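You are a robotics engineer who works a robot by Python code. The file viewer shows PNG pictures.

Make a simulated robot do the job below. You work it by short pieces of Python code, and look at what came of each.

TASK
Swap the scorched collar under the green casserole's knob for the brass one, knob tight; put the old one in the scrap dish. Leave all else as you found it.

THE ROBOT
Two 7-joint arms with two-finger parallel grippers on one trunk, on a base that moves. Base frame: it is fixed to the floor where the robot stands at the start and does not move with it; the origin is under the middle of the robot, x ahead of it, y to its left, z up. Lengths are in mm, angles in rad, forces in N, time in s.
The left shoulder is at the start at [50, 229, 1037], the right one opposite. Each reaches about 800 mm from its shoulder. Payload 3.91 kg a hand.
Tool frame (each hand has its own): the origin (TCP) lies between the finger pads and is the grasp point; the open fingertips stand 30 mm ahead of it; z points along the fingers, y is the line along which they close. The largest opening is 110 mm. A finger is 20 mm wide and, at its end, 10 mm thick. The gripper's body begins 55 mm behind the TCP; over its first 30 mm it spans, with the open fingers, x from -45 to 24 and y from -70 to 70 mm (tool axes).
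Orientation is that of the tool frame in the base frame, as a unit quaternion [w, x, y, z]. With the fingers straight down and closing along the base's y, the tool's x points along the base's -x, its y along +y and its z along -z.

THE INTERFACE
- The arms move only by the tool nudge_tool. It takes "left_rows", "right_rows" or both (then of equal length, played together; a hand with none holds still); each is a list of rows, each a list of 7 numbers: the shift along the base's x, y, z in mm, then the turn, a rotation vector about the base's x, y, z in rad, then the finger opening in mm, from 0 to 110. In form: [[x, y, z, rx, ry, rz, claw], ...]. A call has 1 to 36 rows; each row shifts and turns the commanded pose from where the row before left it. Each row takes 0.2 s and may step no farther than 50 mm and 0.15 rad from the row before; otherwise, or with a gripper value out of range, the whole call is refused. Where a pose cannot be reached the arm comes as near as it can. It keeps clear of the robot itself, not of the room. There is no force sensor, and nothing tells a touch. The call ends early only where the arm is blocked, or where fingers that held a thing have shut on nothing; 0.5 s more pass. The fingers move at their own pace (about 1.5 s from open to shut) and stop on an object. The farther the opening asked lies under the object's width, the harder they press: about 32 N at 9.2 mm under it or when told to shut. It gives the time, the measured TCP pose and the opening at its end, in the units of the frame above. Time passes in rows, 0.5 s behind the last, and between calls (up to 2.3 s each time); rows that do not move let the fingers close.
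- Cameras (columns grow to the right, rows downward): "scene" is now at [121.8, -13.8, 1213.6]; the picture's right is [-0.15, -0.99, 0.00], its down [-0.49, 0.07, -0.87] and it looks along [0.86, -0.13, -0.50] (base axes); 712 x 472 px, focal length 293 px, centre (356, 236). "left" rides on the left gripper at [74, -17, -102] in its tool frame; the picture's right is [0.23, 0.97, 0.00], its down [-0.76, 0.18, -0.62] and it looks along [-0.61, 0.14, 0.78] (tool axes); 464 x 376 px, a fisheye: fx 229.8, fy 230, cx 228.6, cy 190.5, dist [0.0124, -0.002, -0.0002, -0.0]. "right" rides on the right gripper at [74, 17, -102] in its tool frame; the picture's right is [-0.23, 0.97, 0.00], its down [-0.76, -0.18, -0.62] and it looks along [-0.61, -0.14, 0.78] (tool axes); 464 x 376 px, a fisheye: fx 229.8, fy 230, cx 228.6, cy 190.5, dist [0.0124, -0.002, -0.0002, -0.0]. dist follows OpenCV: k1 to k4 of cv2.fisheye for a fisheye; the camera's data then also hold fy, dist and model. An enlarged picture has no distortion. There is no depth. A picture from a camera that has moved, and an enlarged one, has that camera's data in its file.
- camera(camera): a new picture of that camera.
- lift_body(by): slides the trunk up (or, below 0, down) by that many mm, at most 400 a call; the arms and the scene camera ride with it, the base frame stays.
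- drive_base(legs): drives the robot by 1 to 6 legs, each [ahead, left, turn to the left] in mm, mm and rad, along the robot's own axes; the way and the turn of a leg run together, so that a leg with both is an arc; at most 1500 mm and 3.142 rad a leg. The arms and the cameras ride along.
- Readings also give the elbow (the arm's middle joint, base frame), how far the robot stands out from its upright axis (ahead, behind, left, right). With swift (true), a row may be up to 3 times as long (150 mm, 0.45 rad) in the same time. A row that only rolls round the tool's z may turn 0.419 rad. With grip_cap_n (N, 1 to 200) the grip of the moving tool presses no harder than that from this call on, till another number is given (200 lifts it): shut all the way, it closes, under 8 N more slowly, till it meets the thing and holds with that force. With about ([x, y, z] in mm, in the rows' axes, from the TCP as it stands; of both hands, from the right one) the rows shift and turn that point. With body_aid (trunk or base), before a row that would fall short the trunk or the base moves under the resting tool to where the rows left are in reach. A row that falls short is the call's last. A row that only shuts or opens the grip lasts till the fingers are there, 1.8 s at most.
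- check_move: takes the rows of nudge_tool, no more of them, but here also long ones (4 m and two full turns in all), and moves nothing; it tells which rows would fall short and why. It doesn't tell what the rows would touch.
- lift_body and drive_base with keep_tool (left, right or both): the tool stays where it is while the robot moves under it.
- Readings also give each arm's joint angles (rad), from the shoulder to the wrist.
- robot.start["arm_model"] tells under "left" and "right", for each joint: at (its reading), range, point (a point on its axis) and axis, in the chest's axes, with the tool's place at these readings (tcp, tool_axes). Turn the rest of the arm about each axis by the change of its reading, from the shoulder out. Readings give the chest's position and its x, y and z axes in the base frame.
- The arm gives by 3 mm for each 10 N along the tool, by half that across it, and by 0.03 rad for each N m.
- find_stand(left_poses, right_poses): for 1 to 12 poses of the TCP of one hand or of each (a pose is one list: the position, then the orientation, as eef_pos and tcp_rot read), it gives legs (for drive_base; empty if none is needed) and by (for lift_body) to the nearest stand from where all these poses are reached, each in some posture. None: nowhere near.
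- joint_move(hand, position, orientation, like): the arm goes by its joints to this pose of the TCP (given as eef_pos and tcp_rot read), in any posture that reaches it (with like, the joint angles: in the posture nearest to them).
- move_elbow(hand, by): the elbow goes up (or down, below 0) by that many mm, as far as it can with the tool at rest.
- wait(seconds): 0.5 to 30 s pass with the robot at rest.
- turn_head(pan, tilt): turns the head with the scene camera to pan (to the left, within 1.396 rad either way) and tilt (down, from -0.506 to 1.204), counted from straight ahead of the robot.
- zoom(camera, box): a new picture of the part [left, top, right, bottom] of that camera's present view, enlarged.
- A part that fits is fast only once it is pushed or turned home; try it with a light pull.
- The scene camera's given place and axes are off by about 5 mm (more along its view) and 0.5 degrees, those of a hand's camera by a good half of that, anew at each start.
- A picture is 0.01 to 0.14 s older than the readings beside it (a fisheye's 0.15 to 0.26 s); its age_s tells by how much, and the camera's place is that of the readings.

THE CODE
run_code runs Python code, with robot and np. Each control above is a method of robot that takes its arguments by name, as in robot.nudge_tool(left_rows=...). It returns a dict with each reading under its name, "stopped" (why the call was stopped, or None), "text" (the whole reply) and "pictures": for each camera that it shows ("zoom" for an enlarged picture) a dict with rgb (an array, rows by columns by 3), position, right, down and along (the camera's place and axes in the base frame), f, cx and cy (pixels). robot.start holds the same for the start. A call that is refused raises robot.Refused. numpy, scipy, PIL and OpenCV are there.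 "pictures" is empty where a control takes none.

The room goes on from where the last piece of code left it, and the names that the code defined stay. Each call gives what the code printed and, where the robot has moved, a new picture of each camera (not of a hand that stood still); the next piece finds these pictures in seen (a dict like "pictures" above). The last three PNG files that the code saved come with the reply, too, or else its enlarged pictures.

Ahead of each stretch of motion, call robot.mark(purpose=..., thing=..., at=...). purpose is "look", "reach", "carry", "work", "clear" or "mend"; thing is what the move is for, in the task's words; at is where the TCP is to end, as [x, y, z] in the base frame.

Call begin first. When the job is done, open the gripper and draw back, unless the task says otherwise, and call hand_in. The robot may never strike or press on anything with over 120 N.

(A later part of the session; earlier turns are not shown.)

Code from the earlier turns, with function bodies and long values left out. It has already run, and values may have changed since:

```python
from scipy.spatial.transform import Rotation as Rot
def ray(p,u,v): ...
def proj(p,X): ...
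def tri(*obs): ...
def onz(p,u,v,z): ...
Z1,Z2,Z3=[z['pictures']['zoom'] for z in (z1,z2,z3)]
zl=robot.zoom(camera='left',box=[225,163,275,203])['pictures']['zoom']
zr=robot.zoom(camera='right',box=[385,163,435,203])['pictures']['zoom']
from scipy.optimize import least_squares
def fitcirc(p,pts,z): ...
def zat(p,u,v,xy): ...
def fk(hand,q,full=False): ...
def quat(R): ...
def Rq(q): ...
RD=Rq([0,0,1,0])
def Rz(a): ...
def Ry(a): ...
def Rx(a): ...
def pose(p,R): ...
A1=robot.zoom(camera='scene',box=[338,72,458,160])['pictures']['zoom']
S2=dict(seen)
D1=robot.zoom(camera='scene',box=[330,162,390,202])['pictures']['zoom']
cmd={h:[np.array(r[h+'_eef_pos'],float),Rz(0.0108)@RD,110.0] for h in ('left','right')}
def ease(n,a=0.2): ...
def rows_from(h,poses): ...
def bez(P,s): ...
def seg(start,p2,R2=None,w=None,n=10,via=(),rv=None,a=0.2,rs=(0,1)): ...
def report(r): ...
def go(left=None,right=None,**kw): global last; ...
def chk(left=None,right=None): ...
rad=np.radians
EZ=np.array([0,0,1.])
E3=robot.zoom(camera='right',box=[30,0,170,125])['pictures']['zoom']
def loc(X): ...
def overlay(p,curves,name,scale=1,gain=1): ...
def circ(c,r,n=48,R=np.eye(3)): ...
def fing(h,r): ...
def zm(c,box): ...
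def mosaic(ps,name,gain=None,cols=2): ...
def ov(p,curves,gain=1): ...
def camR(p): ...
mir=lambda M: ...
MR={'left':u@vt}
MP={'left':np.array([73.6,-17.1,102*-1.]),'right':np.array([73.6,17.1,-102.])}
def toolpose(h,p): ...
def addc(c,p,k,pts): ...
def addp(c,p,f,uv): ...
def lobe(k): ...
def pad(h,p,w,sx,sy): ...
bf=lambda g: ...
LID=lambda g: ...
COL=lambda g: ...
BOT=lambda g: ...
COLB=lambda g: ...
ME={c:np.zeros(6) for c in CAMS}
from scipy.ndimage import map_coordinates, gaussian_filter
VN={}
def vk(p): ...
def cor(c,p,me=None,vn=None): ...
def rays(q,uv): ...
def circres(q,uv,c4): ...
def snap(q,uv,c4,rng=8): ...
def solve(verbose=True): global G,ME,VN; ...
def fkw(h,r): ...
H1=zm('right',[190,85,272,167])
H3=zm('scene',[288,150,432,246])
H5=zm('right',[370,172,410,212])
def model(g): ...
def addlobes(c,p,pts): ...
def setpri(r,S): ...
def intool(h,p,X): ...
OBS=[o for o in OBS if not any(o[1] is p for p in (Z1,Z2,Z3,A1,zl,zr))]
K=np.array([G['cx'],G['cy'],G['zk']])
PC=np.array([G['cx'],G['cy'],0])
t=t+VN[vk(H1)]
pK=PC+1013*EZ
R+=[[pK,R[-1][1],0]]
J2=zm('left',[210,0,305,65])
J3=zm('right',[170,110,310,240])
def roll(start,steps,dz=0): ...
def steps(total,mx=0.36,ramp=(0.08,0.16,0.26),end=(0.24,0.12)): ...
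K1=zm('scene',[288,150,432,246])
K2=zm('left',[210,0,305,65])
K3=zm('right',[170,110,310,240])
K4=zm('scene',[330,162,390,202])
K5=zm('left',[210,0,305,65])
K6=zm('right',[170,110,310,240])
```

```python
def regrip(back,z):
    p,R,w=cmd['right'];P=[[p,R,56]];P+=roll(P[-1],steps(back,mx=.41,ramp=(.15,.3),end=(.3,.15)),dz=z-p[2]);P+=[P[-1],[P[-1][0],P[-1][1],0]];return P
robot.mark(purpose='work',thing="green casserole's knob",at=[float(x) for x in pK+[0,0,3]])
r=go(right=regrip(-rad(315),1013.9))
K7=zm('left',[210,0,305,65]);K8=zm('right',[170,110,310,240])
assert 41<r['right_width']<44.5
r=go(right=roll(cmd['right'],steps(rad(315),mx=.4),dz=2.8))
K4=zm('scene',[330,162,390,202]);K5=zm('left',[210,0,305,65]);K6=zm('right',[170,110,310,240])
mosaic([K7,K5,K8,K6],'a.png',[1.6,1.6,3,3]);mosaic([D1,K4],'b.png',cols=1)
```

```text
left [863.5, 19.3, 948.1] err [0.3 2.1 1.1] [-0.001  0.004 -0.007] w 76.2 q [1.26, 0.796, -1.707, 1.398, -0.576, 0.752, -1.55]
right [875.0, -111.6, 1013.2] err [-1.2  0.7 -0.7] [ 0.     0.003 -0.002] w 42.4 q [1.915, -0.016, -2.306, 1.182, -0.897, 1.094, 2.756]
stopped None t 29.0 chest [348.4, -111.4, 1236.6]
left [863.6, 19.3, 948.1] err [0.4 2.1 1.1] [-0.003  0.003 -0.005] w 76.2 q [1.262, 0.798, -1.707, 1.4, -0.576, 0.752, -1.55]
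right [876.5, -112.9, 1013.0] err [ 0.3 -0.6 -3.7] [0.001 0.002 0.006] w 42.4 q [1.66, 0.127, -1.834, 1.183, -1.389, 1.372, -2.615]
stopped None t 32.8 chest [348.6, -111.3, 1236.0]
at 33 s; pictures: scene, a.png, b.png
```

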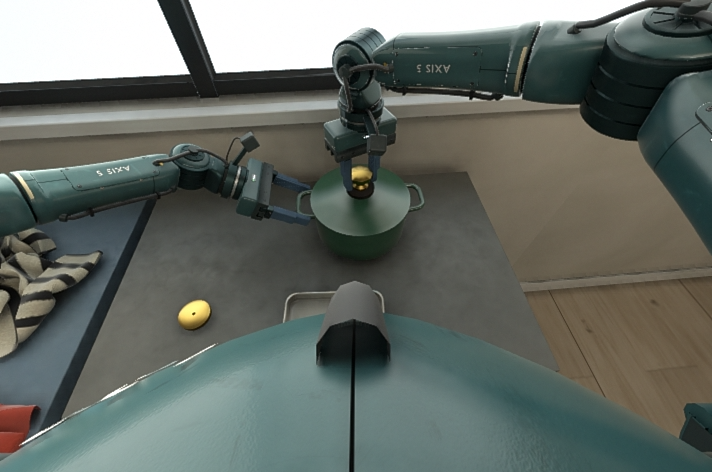

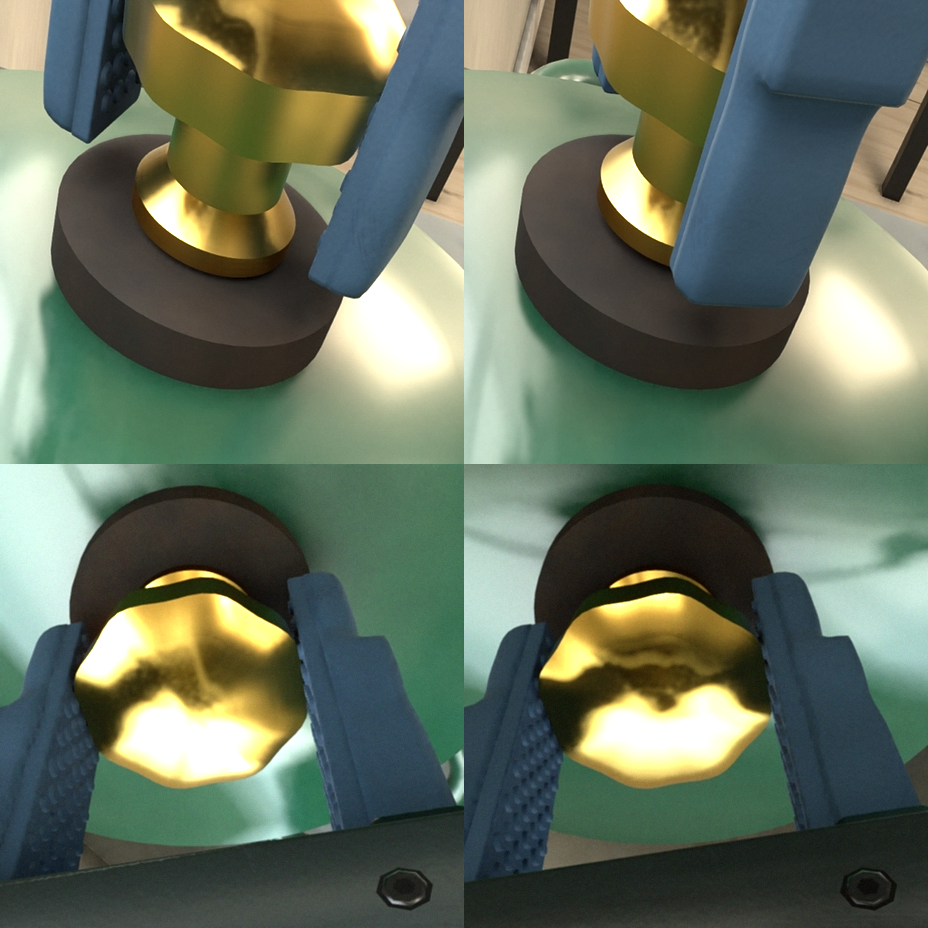

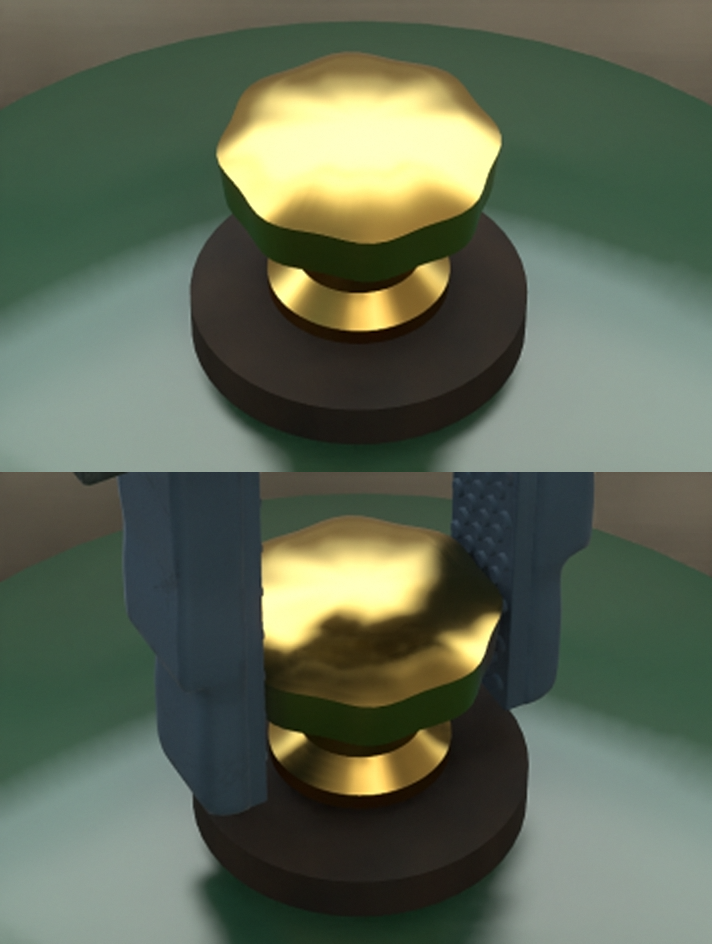

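```python
K5b=K5
r=go(right=regrip(-rad(315),1014.8))
K9=zm('left',[210,0,305,65]);K8=zm('right',[170,110,310,240])
assert 41<r['right_width']<44.5
r=go(right=roll(cmd['right'],steps(rad(315),mx=.4),dz=3.5))
K4=zm('scene',[330,162,390,202]);K5=zm('left',[210,0,305,65]);K6=zm('right',[170,110,310,240])
mosaic([K9,K5,K8,K6],'a.png',[1.6,1.6,3,3]);mosaic([D1,K4],'b.png',cols=1)
```

```text
left [863.6, 19.4, 948.2] err [0.4 2.2 1.2] [-0.003  0.003 -0.005] w 76.1 q [1.258, 0.796, -1.707, 1.396, -0.576, 0.752, -1.553]
right [875.8, -111.1, 1013.1] err [-0.4  1.2 -1.7] [-0.002 -0.001 -0.   ] w 42.4 q [1.909, -0.01, -2.288, 1.183, -0.923, 1.101, 2.77]
stopped None t 38.0 chest [347.2, -111.3, 1238.4]
left [863.7, 19.4, 948.2] err [0.5 2.2 1.2] [-0.003  0.003 -0.005] w 76.1 q [1.262, 0.798, -1.707, 1.4, -0.576, 0.752, -1.548]
right [877.0, -111.7, 1014.8] err [ 0.8  0.6 -3.5] [-0.004 -0.001  0.003] w 42.4 q [1.656, 0.127, -1.822, 1.185, -1.403, 1.382, -2.611]
stopped None t 41.8 chest [347.8, -110.3, 1236.7]
at 42 s; pictures: scene, a.png, b.png
```

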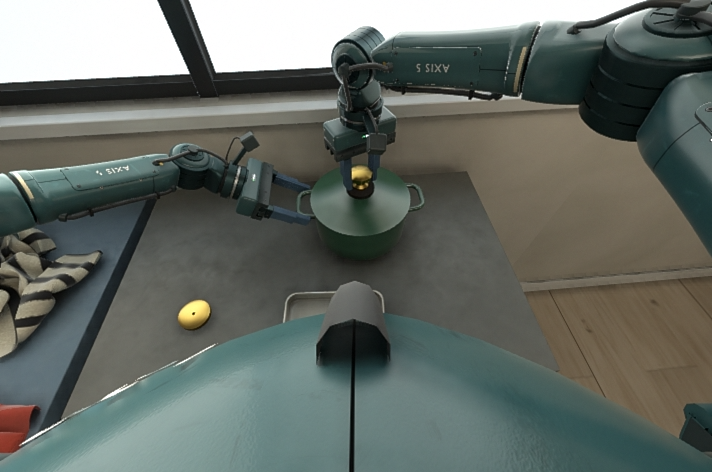

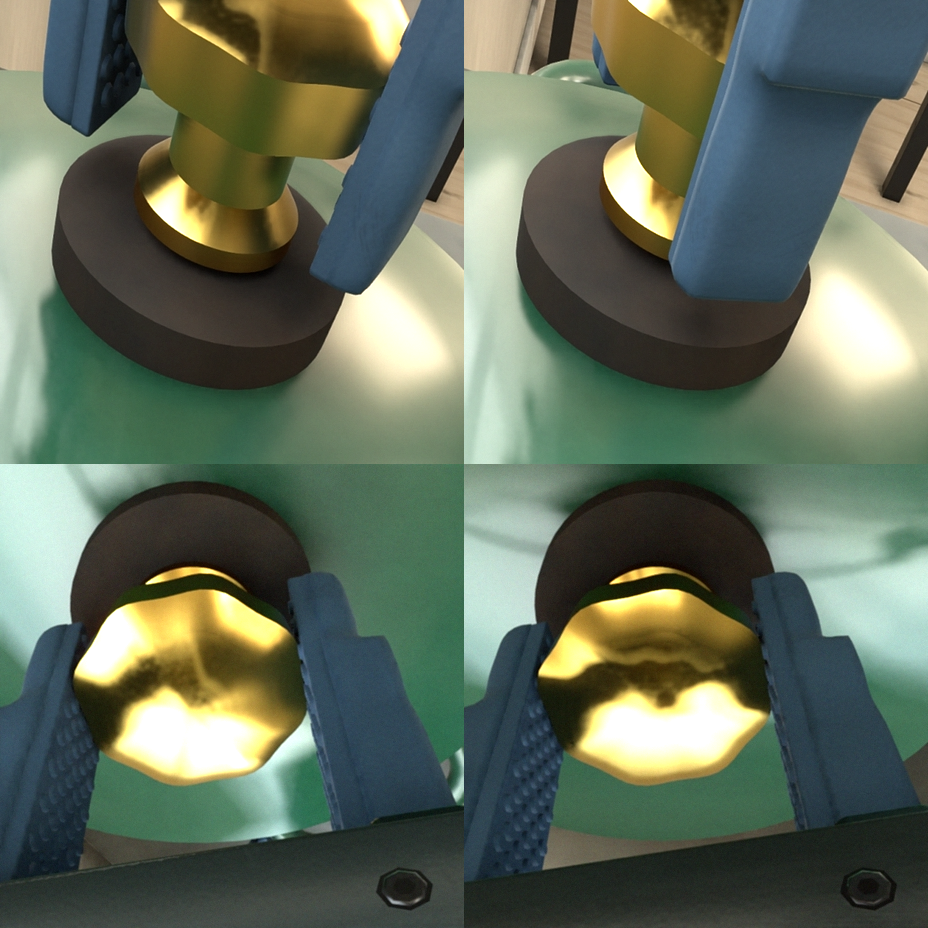

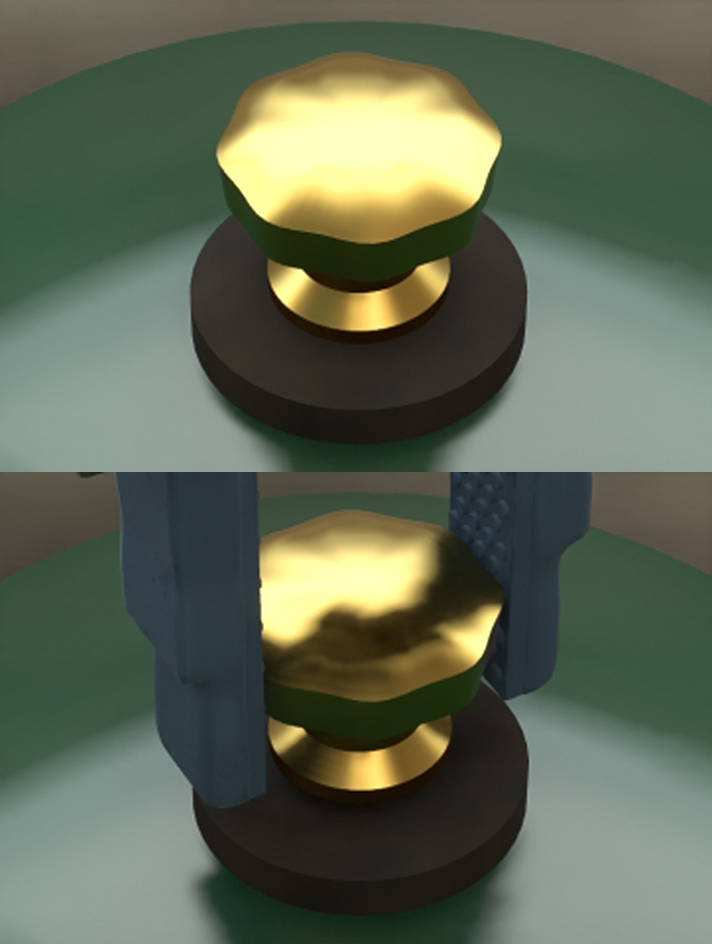

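```python
def flange(p,cols=range(176,196)):
    g=gaussian_filter(p['rgb'].astype(float)[...,:2].mean(2),1);o=[]
    for c in cols:
        d=g[192:275,c]-g[190:273,c];o.append(191+d.argmin())
    return np.mean(o)
print([flange(p) for p in (J2,K2,K7,K5b,K9,K5)])
def stroke(z):
    global K4,K5,K6,K8,K9,r
    r=go(right=regrip(-rad(315),z))
    K9=zm('left',[210,0,305,65]);K8=zm('right',[170,110,310,240])
    assert 41<r['right_width']<44.5
    r=go(right=roll(cmd['right'],steps(rad(315),mx=.4),dz=3.5))
    K4=zm('scene',[330,162,390,202]);K5=zm('left',[210,0,305,65]);K6=zm('right',[170,110,310,240])
    print(flange(K9),flange(K5))
    mosaic([K9,K5,K8,K6],'a.png',[1.6,1.6,3,3])
stroke(1015.7)
```

```text
[np.float64(248.35), np.float64(245.7), np.float64(241.85), np.float64(235.7), np.float64(235.5), np.float64(229.35)]
left [863.7, 19.5, 948.2] err [0.5 2.3 1.2] [-0.001  0.003 -0.003] w 76.2 q [1.26, 0.796, -1.707, 1.398, -0.576, 0.752, -1.55]
right [875.7, -111.7, 1014.3] err [-0.5  0.6 -1.4] [-0.003  0.    -0.   ] w 42.4 q [1.908, -0.009, -2.283, 1.18, -0.923, 1.11, 2.766]
stopped None t 46.8 chest [347.8, -111.2, 1237.0]
left [863.7, 19.5, 948.3] err [0.5 2.3 1.3] [-0.002  0.004 -0.004] w 76.2 q [1.262, 0.798, -1.707, 1.4, -0.576, 0.752, -1.55]
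right [875.9, -111.7, 1015.2] err [-0.3  0.6 -4. ] [ 0.001 -0.004  0.005] w 42.4 q [1.653, 0.131, -1.817, 1.189, -1.407, 1.382, -2.606]
stopped None t 50.6 chest [348.2, -111.1, 1236.7]
228.0 221.95
at 51 s; pictures: scene, a.png
```

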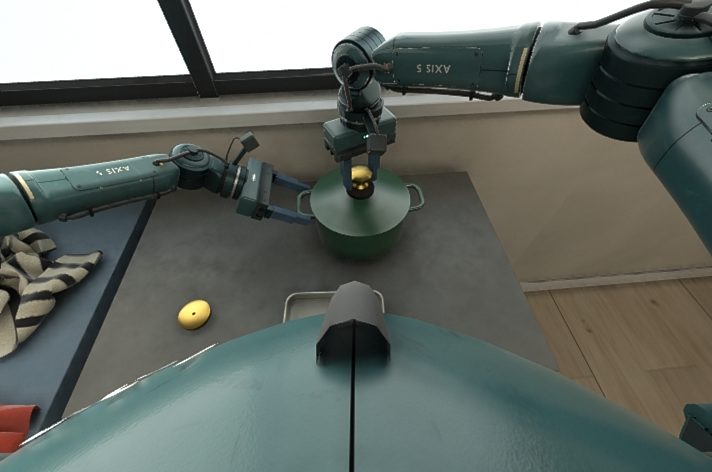

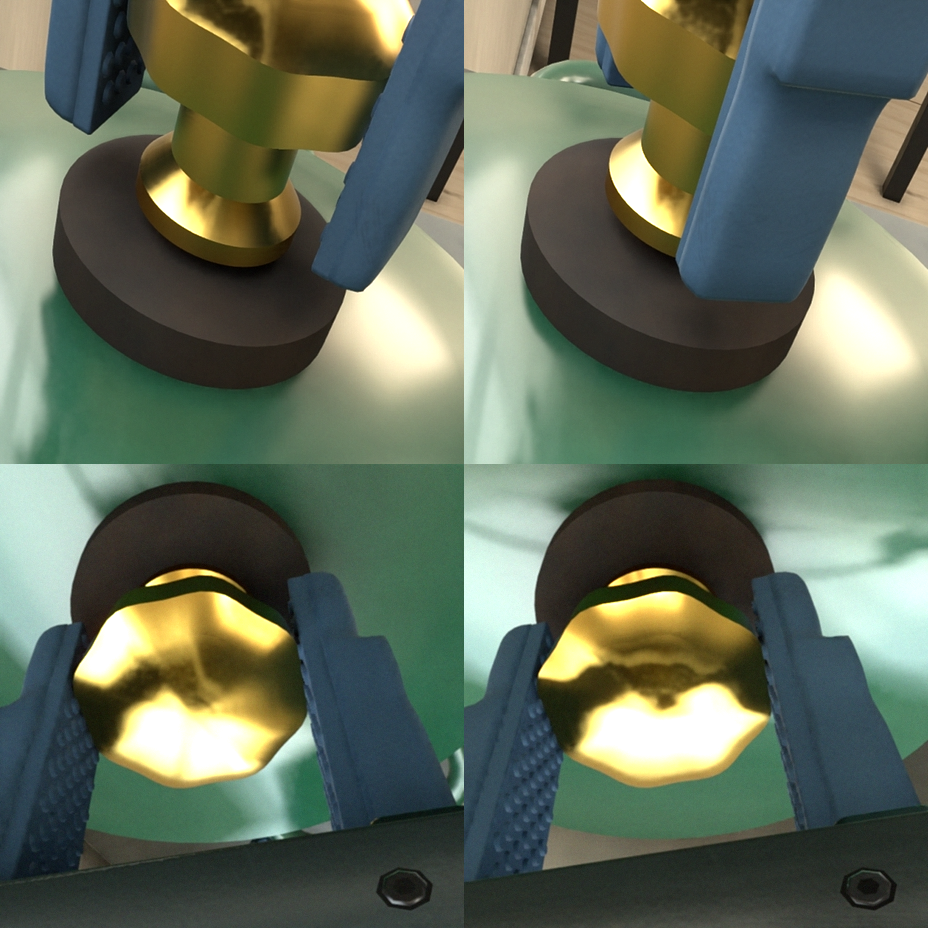

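```python
def stroke(z,dz=2.8):
    global K4,K5,K6,K8,K9,r
    r=go(right=regrip(-rad(315),z))
    K9=zm('left',[210,0,305,65]);K8=zm('right',[170,110,310,240])
    assert 41<r['right_width']<44.5
    r=go(right=roll(cmd['right'],steps(rad(315),mx=.4),dz=dz))
    K4=zm('scene',[330,162,390,202]);K5=zm('left',[210,0,305,65]);K6=zm('right',[170,110,310,240])
    print(flange(K9),flange(K5))
    mosaic([K9,K5,K8,K6],'a.png',[1.6,1.6,3,3])
stroke(1016.6)
```

```text
left [863.7, 19.6, 948.3] err [0.5 2.4 1.3] [-0.001  0.003 -0.003] w 76.2 q [1.26, 0.796, -1.707, 1.398, -0.576, 0.752, -1.55]
right [875.7, -111.0, 1014.5] err [-0.5  1.3 -2.1] [-0.002 -0.004  0.003] w 42.7 q [1.895, 0.007, -2.255, 1.189, -0.96, 1.121, 2.784]
stopped None t 55.7 chest [347.8, -111.2, 1237.0]
left [863.7, 19.6, 948.3] err [0.5 2.4 1.3] [-0.001  0.003 -0.003] w 76.2 q [1.26, 0.798, -1.707, 1.398, -0.576, 0.752, -1.552]
right [875.2, -112.1, 1015.7] err [-1.   0.2 -3.7] [ 0.003 -0.003  0.008] w 42.7 q [1.646, 0.136, -1.798, 1.194, -1.421, 1.393, -2.609]
stopped None t 59.5 chest [348.1, -111.1, 1237.1]
221.9 200.55
at 59 s; pictures: scene, a.png
```

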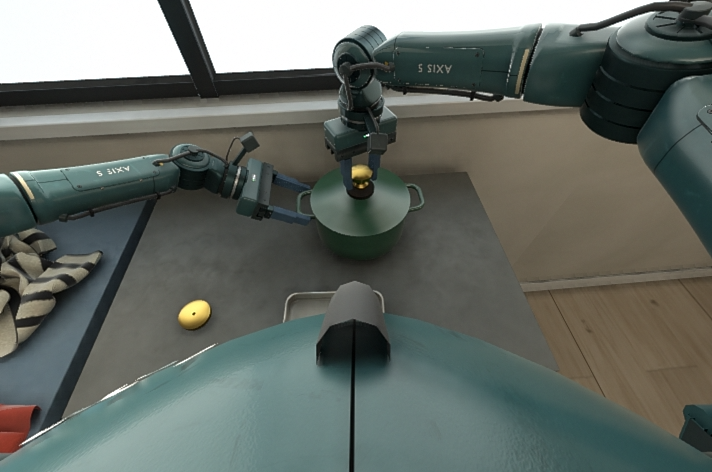

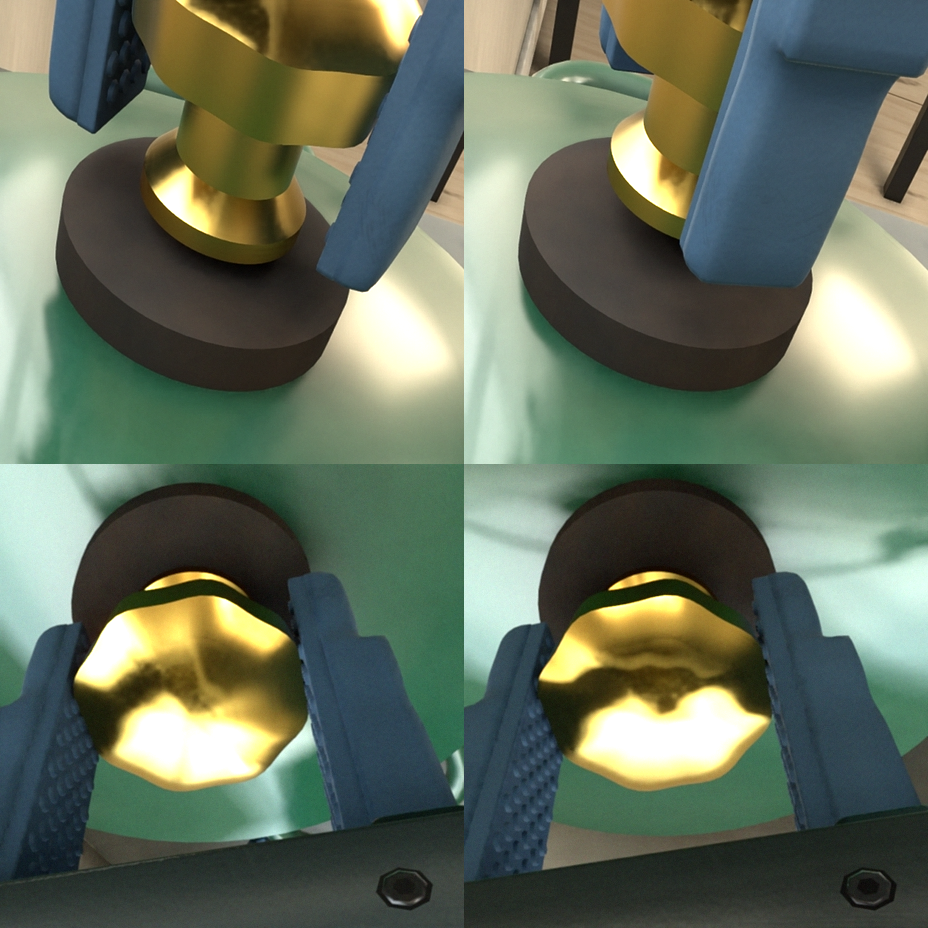

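```python
KFREE=[cmd['right'][0].copy(),cmd['right'][1].copy()];KF_left,KF_right,KF_scene=K5,K6,K4
robot.mark(purpose='carry',thing="green casserole's knob",at=[876.,-112.,1048.])
r=go(right=seg(cmd['right'],cmd['right'][0]+[0,0,28],n=6,a=.4))
r5=r
M1=zm('scene',[330,162,390,202]);M2=zm('left',[210,0,305,65]);M3=zm('right',[170,80,310,210])
```

```text
left [863.7, 19.6, 948.3] err [0.5 2.4 1.3] [-0.001  0.003 -0.003] w 76.1 q [1.258, 0.796, -1.705, 1.396, -0.576, 0.752, -1.553]
right [876.0, -111.5, 1046.4] err [-0.2  0.8 -1. ] [ 0.005 -0.005  0.005] w 42.8 q [1.698, 0.138, -1.789, 1.196, -1.379, 1.428, -2.611]
stopped None t 61.1 chest [347.1, -111.2, 1239.3]
at 61 s; pictures: scene, right, 096_zoom.png, 097_zoom.png, 098_zoom.png
```

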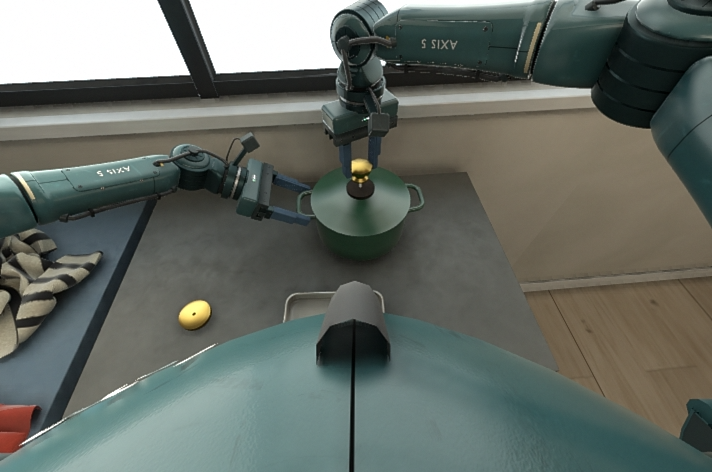

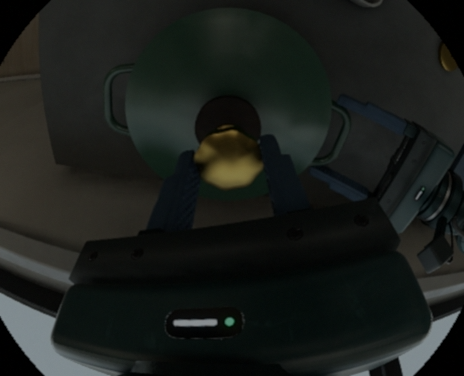

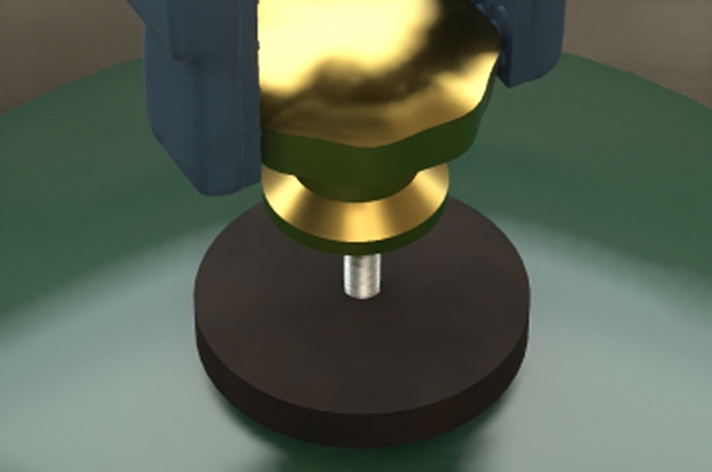

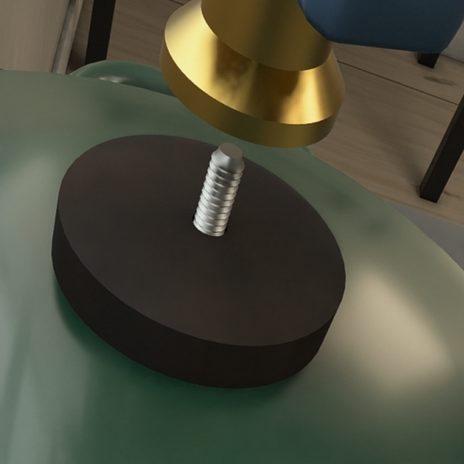

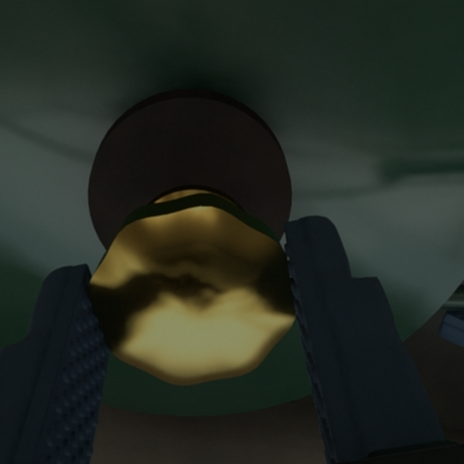

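```python
print('stud tip',zat(cor('left',M2),230,151,PC[:2]),'base',zat(cor('left',M2),209,227,PC[:2]))
RC=Rz(rad(50))@RD
def clear(P):
    m=1e9
    for p,R,w in P:
        for x in(-10,10):
            for y in(-w/2,w/2,-w/2-10,w/2+10):
                for z in (30,0):
                    X=p+R@[x,y,z];rr=np.hypot(*(X-PC)[:2]);h=np.interp(rr,[28,101],[975,948]);m=min(m,max(rr-101,X[2]-h))
    return m
L=[[cmd['left'][0],cmd['left'][1],94]]
L2=seg(L[-1],PC+[-.6,0,1032],RC,n=15,via=[cmd['left'][0]+[-5,45,55],[868,-50,1075]],rs=(.08,1))
for q in L2[7:]: q[2]=76
L+=L2
R=[list(cmd['right'])]+seg(cmd['right'],[850,-345,1065],n=10,via=[[872,-160,1070]])
print(clear(L[1:]),clear(L[4:]))
chk(L,R+[R[-1]]*(len(L)-len(R)))
robot.mark(purpose='reach',thing="scorched collar",at=[876.,-112.,998.])
r=go(L,R);r6=r
```

```text
stud tip [ 876.155 -112.28   987.043] base [ 875.932 -112.278  975.628]
11.198212671465143 23.331169522164174
left_rows 16 max step 16.0 0.107
right_rows 16 max step 27.5 0.0
every row is in reach
left [875.4, -111.0, 1033.3] err [-0.2  1.3  1.3] [0.005 0.004 0.001] w 76.1 q [1.813, 0.042, -2.039, 1.154, -1.147, 1.278, -1.292]
right [850.6, -344.2, 1062.1] err [ 0.6  0.8 -2.9] [ 0.003 -0.003  0.005] w 42.8 q [1.787, 0.799, -1.829, 1.614, -1.422, 1.459, -2.854]
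stopped None t 65.2 chest [348.3, -109.9, 1237.5]
at 65 s; pictures: scene, right, left
```

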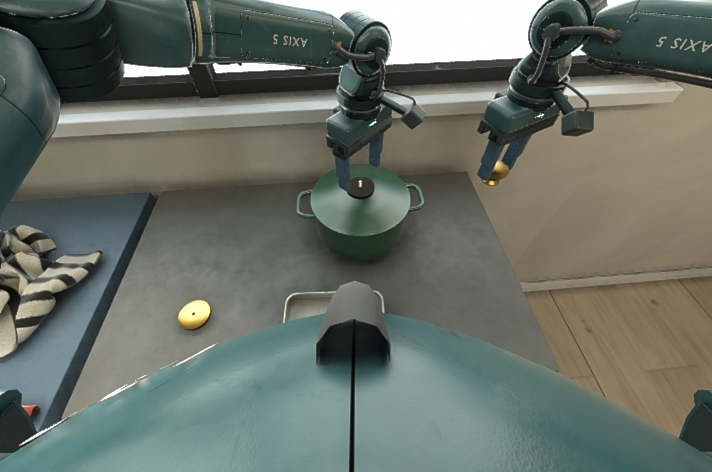

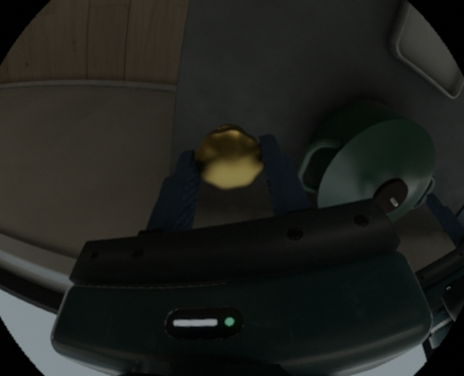

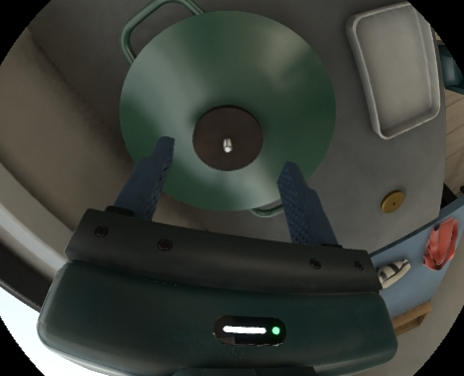

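```python
S6=dict(seen)
N1=zm('left',[184,94,272,182]);N2=zm('left',[112,4,345,218]);N3=zm('scene',[330,162,390,202]);N4=zm('left',[373,182,413,222]);N5=zm('scene',[165,295,225,335])
def tcam(h,p):
    "camera in a level frame with origin at the TCP and the tool's axes (x, -y, -z)"
    F=np.diag([1,-1,-1.]);q=dict(p);R=MR[h];e=ME[h];q['position']=F@(MP[h]+R@e[:3]);R=F@R@Rot.from_rotvec(e[3:]).as_matrix();q['right'],q['down'],q['along']=R.T;return q
def autocirc(q,c4,free=(0,1,2),rngs=(14,6,3),arcs=None,n=90):
    c4=np.array(c4,float);free=list(free)
    for rng in rngs:
        uv=proj(q,circ(c4[:3],c4[3],n));H,W=q['rgb'].shape[:2];ok=(uv[:,0]>5)&(uv[:,0]<W-5)&(uv[:,1]>5)&(uv[:,1]<H-5)
        if arcs is not None: ok&=arcs(uv)
        uv=snap(q,uv[ok],c4,rng)
        def f(x):
            c=c4.copy();c[free]=x;return circres(q,uv,c)[0]
        s=least_squares(f,c4[free],loss='cauchy',f_scale=.04*rng+.05);c4[free]=s.x
    return c4,round(float(np.median(np.abs(s.fun))),2),uv
q1=tcam('left',N1);q2=tcam('left',N2)
c1,e1,uv1=autocirc(q1,[0,0,-58,G['rc']]);c2,e2,uv2=autocirc(q2,[0,0,-85,G['rl']]);print(c1,e1,c2,e2)
mosaic([ov(q1,[circ(c1[:3],c1[3]),[c1[:3],c1[:3]+[0,0,12.5]]],1.8),ov(q2,[circ(c2[:3],c2[3])],1.8),N4],'a.png');mosaic([N3,N5],'b.png',cols=1)
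print(fkw('left',r6)[0],toolpose('left',N1)[0])
```

```text
[  1.07    1.308 -57.711  27.856] 0.03 [  1.096   1.789 -84.684 100.419] 0.1
[ 875.189 -110.367 1032.447] [ 873.606 -111.834 1032.526]
at 65 s; pictures: a.png, b.png
```

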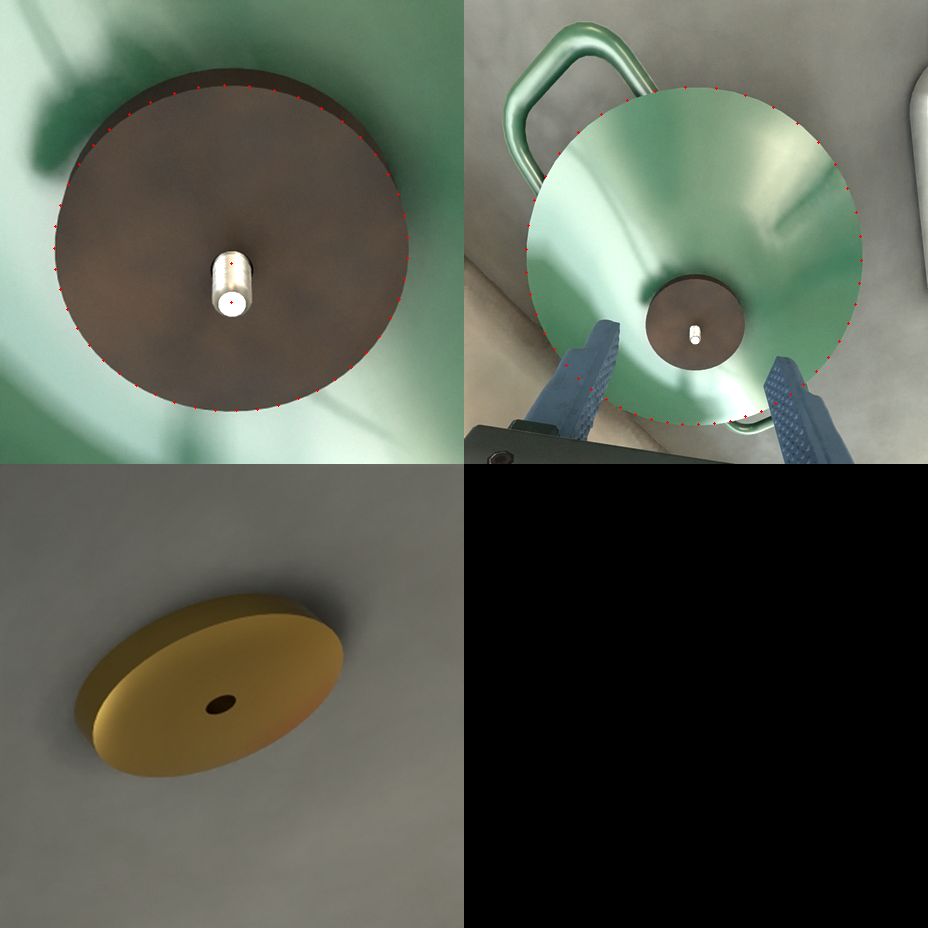

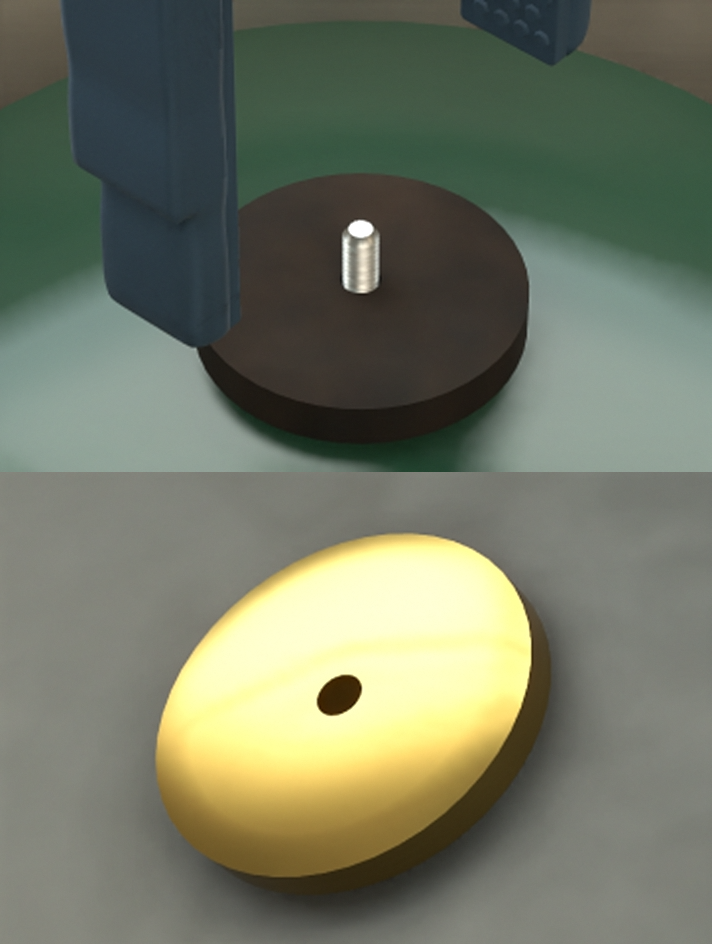

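```python
FL=np.diag([1,-1,-1.])
Rl=toolpose('left',N1)[1];print(Rot.from_matrix(Rl@RC.T).as_rotvec()*1000)
d=Rl@FL@c1[:3];print(d)
pC=cmd['left'][0]+d+23.5*EZ;print(pC)
cmd['left'][1]=Rl
L=seg(cmd['left'],pC,RC,n=6,w=70);L+=[L[-1],[pC,RC,0]]
robot.mark(purpose='reach',thing="scorched collar",at=[float(x) for x in pC])
r=go(L);r7=r
O1=zm('left',[170,100,286,216]);O2=zm('left',[95,0,360,230]);O3=zm('scene',[330,162,390,202])
q1=tcam('left',O1);q2=tcam('left',O2)
c1,e1,uv1=autocirc(q1,[0,0,-23.5,G['rc']],arcs=lambda uv:(uv[:,0]>90)&(uv[:,0]<380));c2,e2,uv2=autocirc(q2,[0,0,-50.5,G['rl']],arcs=lambda uv:uv[:,1]<330);print(c1,e1,c2,e2)
REF=(c1,c2)
mosaic([ov(q1,[circ(c1[:3],c1[3]),[c1[:3],c1[:3]+[0,0,12.5]]],1.8),ov(q2,[circ(c2[:3],c2[3])],1.8)],'a.png');mosaic([O3],'b.png',cols=1)
print('brass',tri((cor('scene',N5),339,223),(cor('left',N4),221,240.5),(cor('right',H5),232.5,244),(cor('right',E3),273,439),(cor('left',S2['left']),319,39)))
print('dish',[onz(cor('left',S6['left']),*uv,876) for uv in [(346,17),(416,0),(443,113),(377,142)]])
```

```text
[5.051 3.397 2.325]
[  0.122  -1.369 -57.719]
[ 875.745 -113.649  997.781]
left [874.3, -113.4, 997.9] err [-1.4  0.2  0.1] [-0.001 -0.007  0.001] w 54.6 q [1.752, 0.033, -2.063, 1.148, -1.189, 1.215, -1.281]
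right [850.6, -344.2, 1062.0] err [ 0.6  0.8 -3. ] [ 0.003 -0.003  0.005] w 42.8 q [1.787, 0.799, -1.829, 1.614, -1.422, 1.459, -2.854]
stopped None t 67.7 chest [348.3, -109.9, 1237.5]
[ -1.299   0.203 -23.266  27.856] 0.04 [ -0.978  -0.218 -50.236 100.419] 0.07
brass (array([663.513, 192.501, 861.251]), [3.1, 4.7, 8.4, 1.1, 2.4])
dish [array([ 704.602, -158.172,  876.   ]), array([ 589.23 , -161.645,  876.   ]), array([559.622,  15.796, 876.   ]), array([699.907,  19.143, 876.   ])]
at 68 s; pictures: scene, left, a.png, b.png
```

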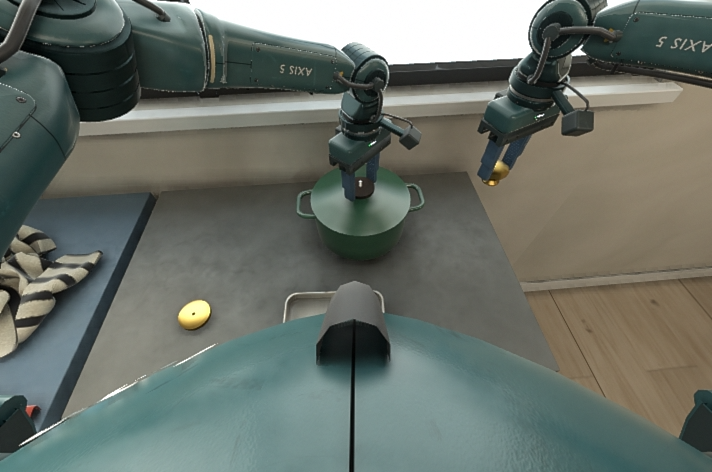

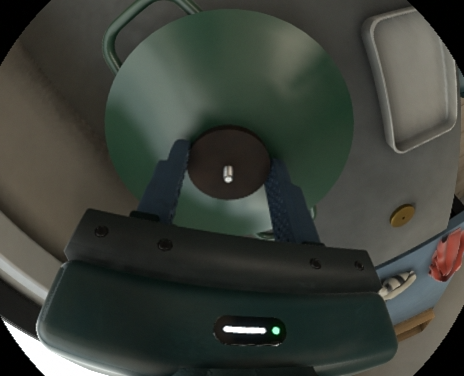

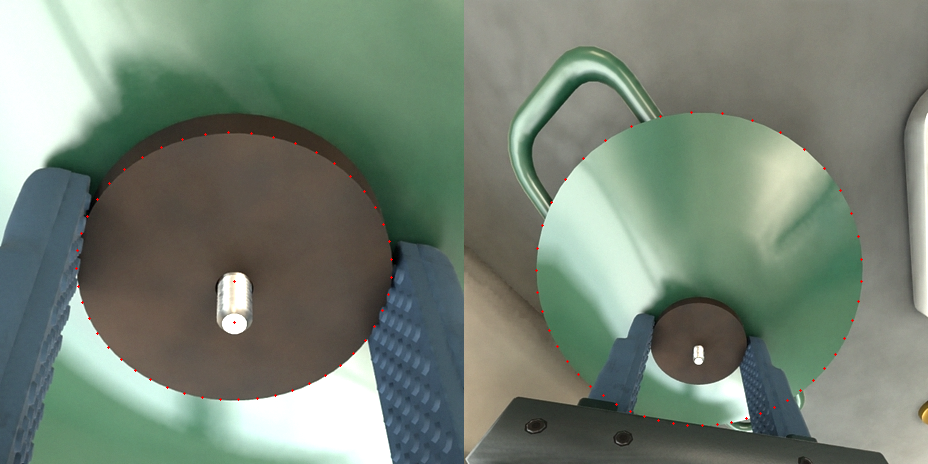

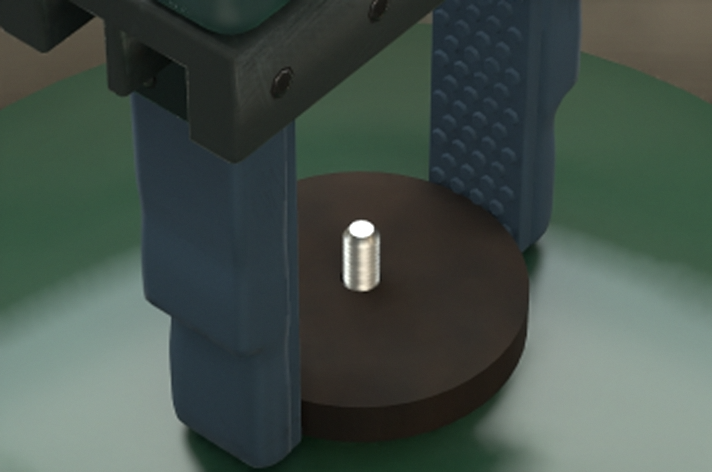

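```python
p0=cmd['left'][0].copy()
L=[[p0+EZ*z,RC,0] for z in (2,6,12,20,30)]
pD=np.array([638.,-68,918])
v=np.array([.55,.8,1,1,1,1,1,1,1,1,.85,.65,.45,.25]);s=np.cumsum(v)/v.sum()
L+=[[q,RC,0] for q in bez([L[-1][0],p0+[-5,0,75],[645,-68,1080],pD],s)]
print(np.array([q[0] for q in L]).round())
chk(L)
robot.mark(purpose='carry',thing="scorched collar",at=[638.,-68.,888.])
r=go(L);r8=r
```

```text
[[ 876. -114. 1000.]
 [ 876. -114. 1004.]
 [ 876. -114. 1010.]
 [ 876. -114. 1018.]
 [ 876. -114. 1028.]
 [ 868. -112. 1040.]
 [ 848. -108. 1050.]
 [ 820. -103. 1055.]
 [ 793.  -98. 1055.]
 [ 765.  -92. 1052.]
 [ 738.  -87. 1045.]
 [ 713.  -82. 1035.]
 [ 689.  -77. 1020.]
 [ 669.  -73. 1001.]
 [ 653.  -71.  978.]
 [ 644.  -69.  955.]
 [ 640.  -68.  938.]
 [ 638.  -68.  925.]
 [ 638.  -68.  918.]]
left_rows 19 max step 28.2 0.0
every row is in reach
left [638.1, -68.6, 918.7] err [ 0.1 -0.6  0.7] [-0.004  0.    -0.002] w 54.6 q [1.861, 0.126, -2.307, 2.129, -1.691, 0.827, -0.344]
right [850.6, -344.5, 1063.0] err [ 0.6  0.5 -2. ] [ 0.003 -0.003  0.005] w 42.8 q [1.789, 0.801, -1.829, 1.62, -1.422, 1.459, -2.852]
stopped None t 71.9 chest [348.3, -109.9, 1237.8]
at 72 s; pictures: scene, left
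```

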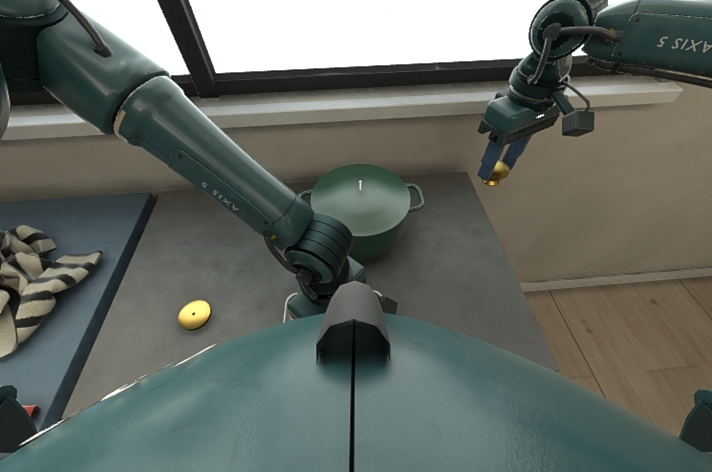

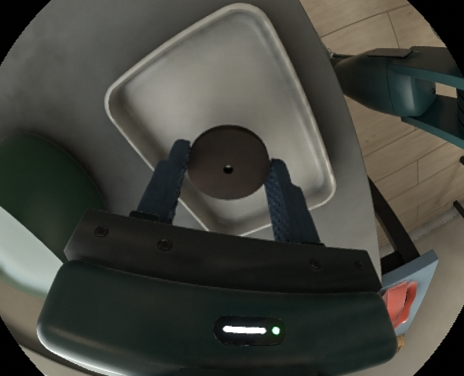

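```python
S8=dict(seen)
P1=zm('left',[0,100,130,240]);P2=zm('left',[95,0,345,240]);P3=zm('scene',[330,162,390,202]);P4=zm('scene',[330,215,420,275])
q=cor('scene',N5);c,e,uv=autocirc(q,[*onz(q,339,223,861),G['rc']]);print('brass from scene',c,e)
q=cor('left',zl);c,e,uv=autocirc(q,[*onz(q,231.5,247,861),G['rc']],rngs=(8,4,3));print('brass from left0',c,e)
print('brass start',tri((cor('scene',Z2),354.5,220),(cor('left',zl),231.5,247),(cor('right',zr),205.5,242)))
print('brass now',tri((cor('scene',N5),339,223),(cor('right',E3),273,439),(cor('left',S2['left']),319,39)))
for a,b in zip([(107,100),(252,5),(334,195)],[(349,20),(409,3),(438,110)]): print(tri((cor('left',S8['left']),*a),(cor('left',S6['left']),*b)))
mosaic([P1,P2],'a.png',[3,1.5]);mosaic([P3,P4],'b.png',[1,2],cols=1)
```

```text
brass from scene [661.086 192.264 857.257  27.856] 0.03
brass from left0 [659.044 192.951 859.958  27.856] 0.01
brass start (array([661.161, 193.386, 860.826]), [2.1, 1.1, 3.0])
brass now (array([662.436, 192.784, 857.767]), [0.9, 1.1, 1.6])
(array([ 698.96 , -150.664,  869.368]), [2.4, 2.4])
(array([ 576.054, -155.577,  844.974]), [0.3, 0.3])
(array([574.036,   6.356, 879.109]), [1.6, 1.6])
at 72 s; pictures: a.png, b.png
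```

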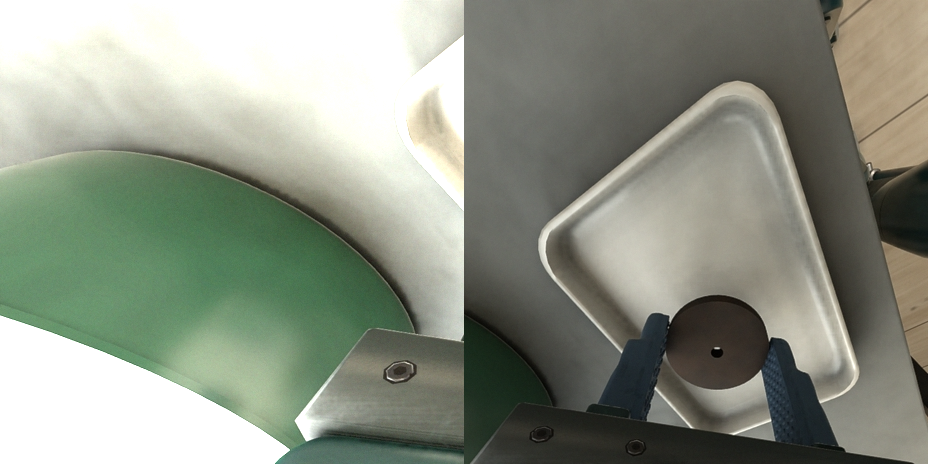

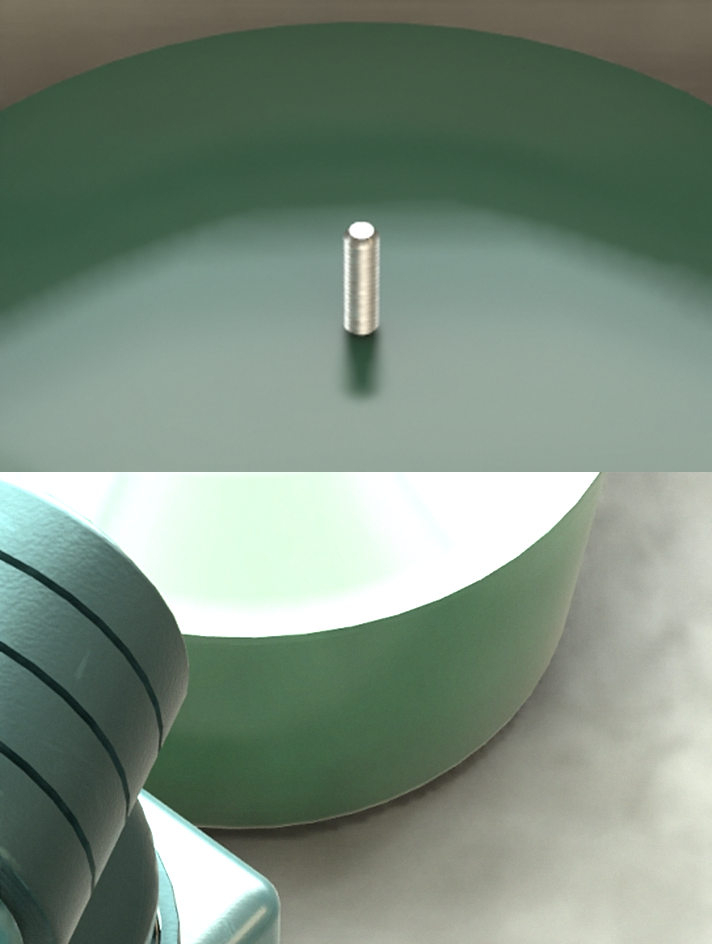

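```python
robot.mark(purpose='carry',thing="scorched collar",at=[638.,-68.,884.])
L=seg(cmd['left'],[638,-68,884],n=5,a=.4);L+=[L[-1],[L[-1][0],RC,74]]
r=go(L)
Q0=zm('left',[170,100,286,216]);q=tcam('left',Q0);print(autocirc(q,[0,0,-24,G['rc']],arcs=lambda uv:(uv[:,0]>70)&(uv[:,0]<400))[:2])
robot.mark(purpose='reach',thing="brass collar",at=[661.,192.5,882.])
L=seg(cmd['left'],[661,192.5,914],n=15,via=[[638,-68,1010],[658,150,965]]);print(np.array([q[0] for q in L]).round())
r=go(L);r9=r
Q1=zm('left',[184,94,272,182]);q1=tcam('left',Q1);c1,e1,uv1=autocirc(q1,[0,0,-56,G['rc']],rngs=(22,8,3));print(c1,e1)
mosaic([Q0,ov(q1,[circ(c1[:3],c1[3]),circ(c1[:3]-[0,0,8],c1[3]),[c1[:3]]],1.3)],'a.png')
```

```text
left [638.7, -68.1, 885.3] err [ 0.7 -0.1  1.3] [-0.003  0.001 -0.004] w 73.4 q [1.698, 0.171, -2.278, 2.073, -1.817, 0.911, -0.342]
right [850.7, -344.6, 1062.9] err [ 0.7  0.4 -2.1] [ 0.003 -0.003  0.005] w 42.8 q [1.805, 0.799, -1.848, 1.618, -1.412, 1.452, -2.854]
stopped None t 73.8 chest [349.3, -112.2, 1235.8]
(array([ -0.635,  -2.707, -24.014,  27.856]), 0.2)
[[638. -68. 892.]
 [638. -65. 908.]
 [639. -55. 930.]
 [641. -37. 947.]
 [643. -15. 957.]
 [645.   9. 963.]
 [647.  33. 965.]
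 [649.  58. 965.]
 [652.  82. 962.]
 [654. 106. 957.]
 [656. 130. 950.]
 [658. 153. 941.]
 [660. 174. 929.]
 [661. 187. 920.]
 [661. 192. 914.]]
left [660.7, 192.9, 912.6] err [-0.3  0.4 -1.4] [-0.005  0.002 -0.002] w 74.0 q [1.609, 1.279, -2.135, 2.22, -1.899, 1.147, -1.276]
right [850.6, -344.5, 1063.0] err [ 0.6  0.5 -2. ] [ 0.003 -0.003  0.005] w 42.8 q [1.803, 0.799, -1.85, 1.62, -1.414, 1.449, -2.854]
stopped None t 77.2 chest [347.6, -111.0, 1236.2]
[ -1.978  -1.229 -55.711  27.856] 0.04
at 77 s; pictures: scene, left, a.png
```

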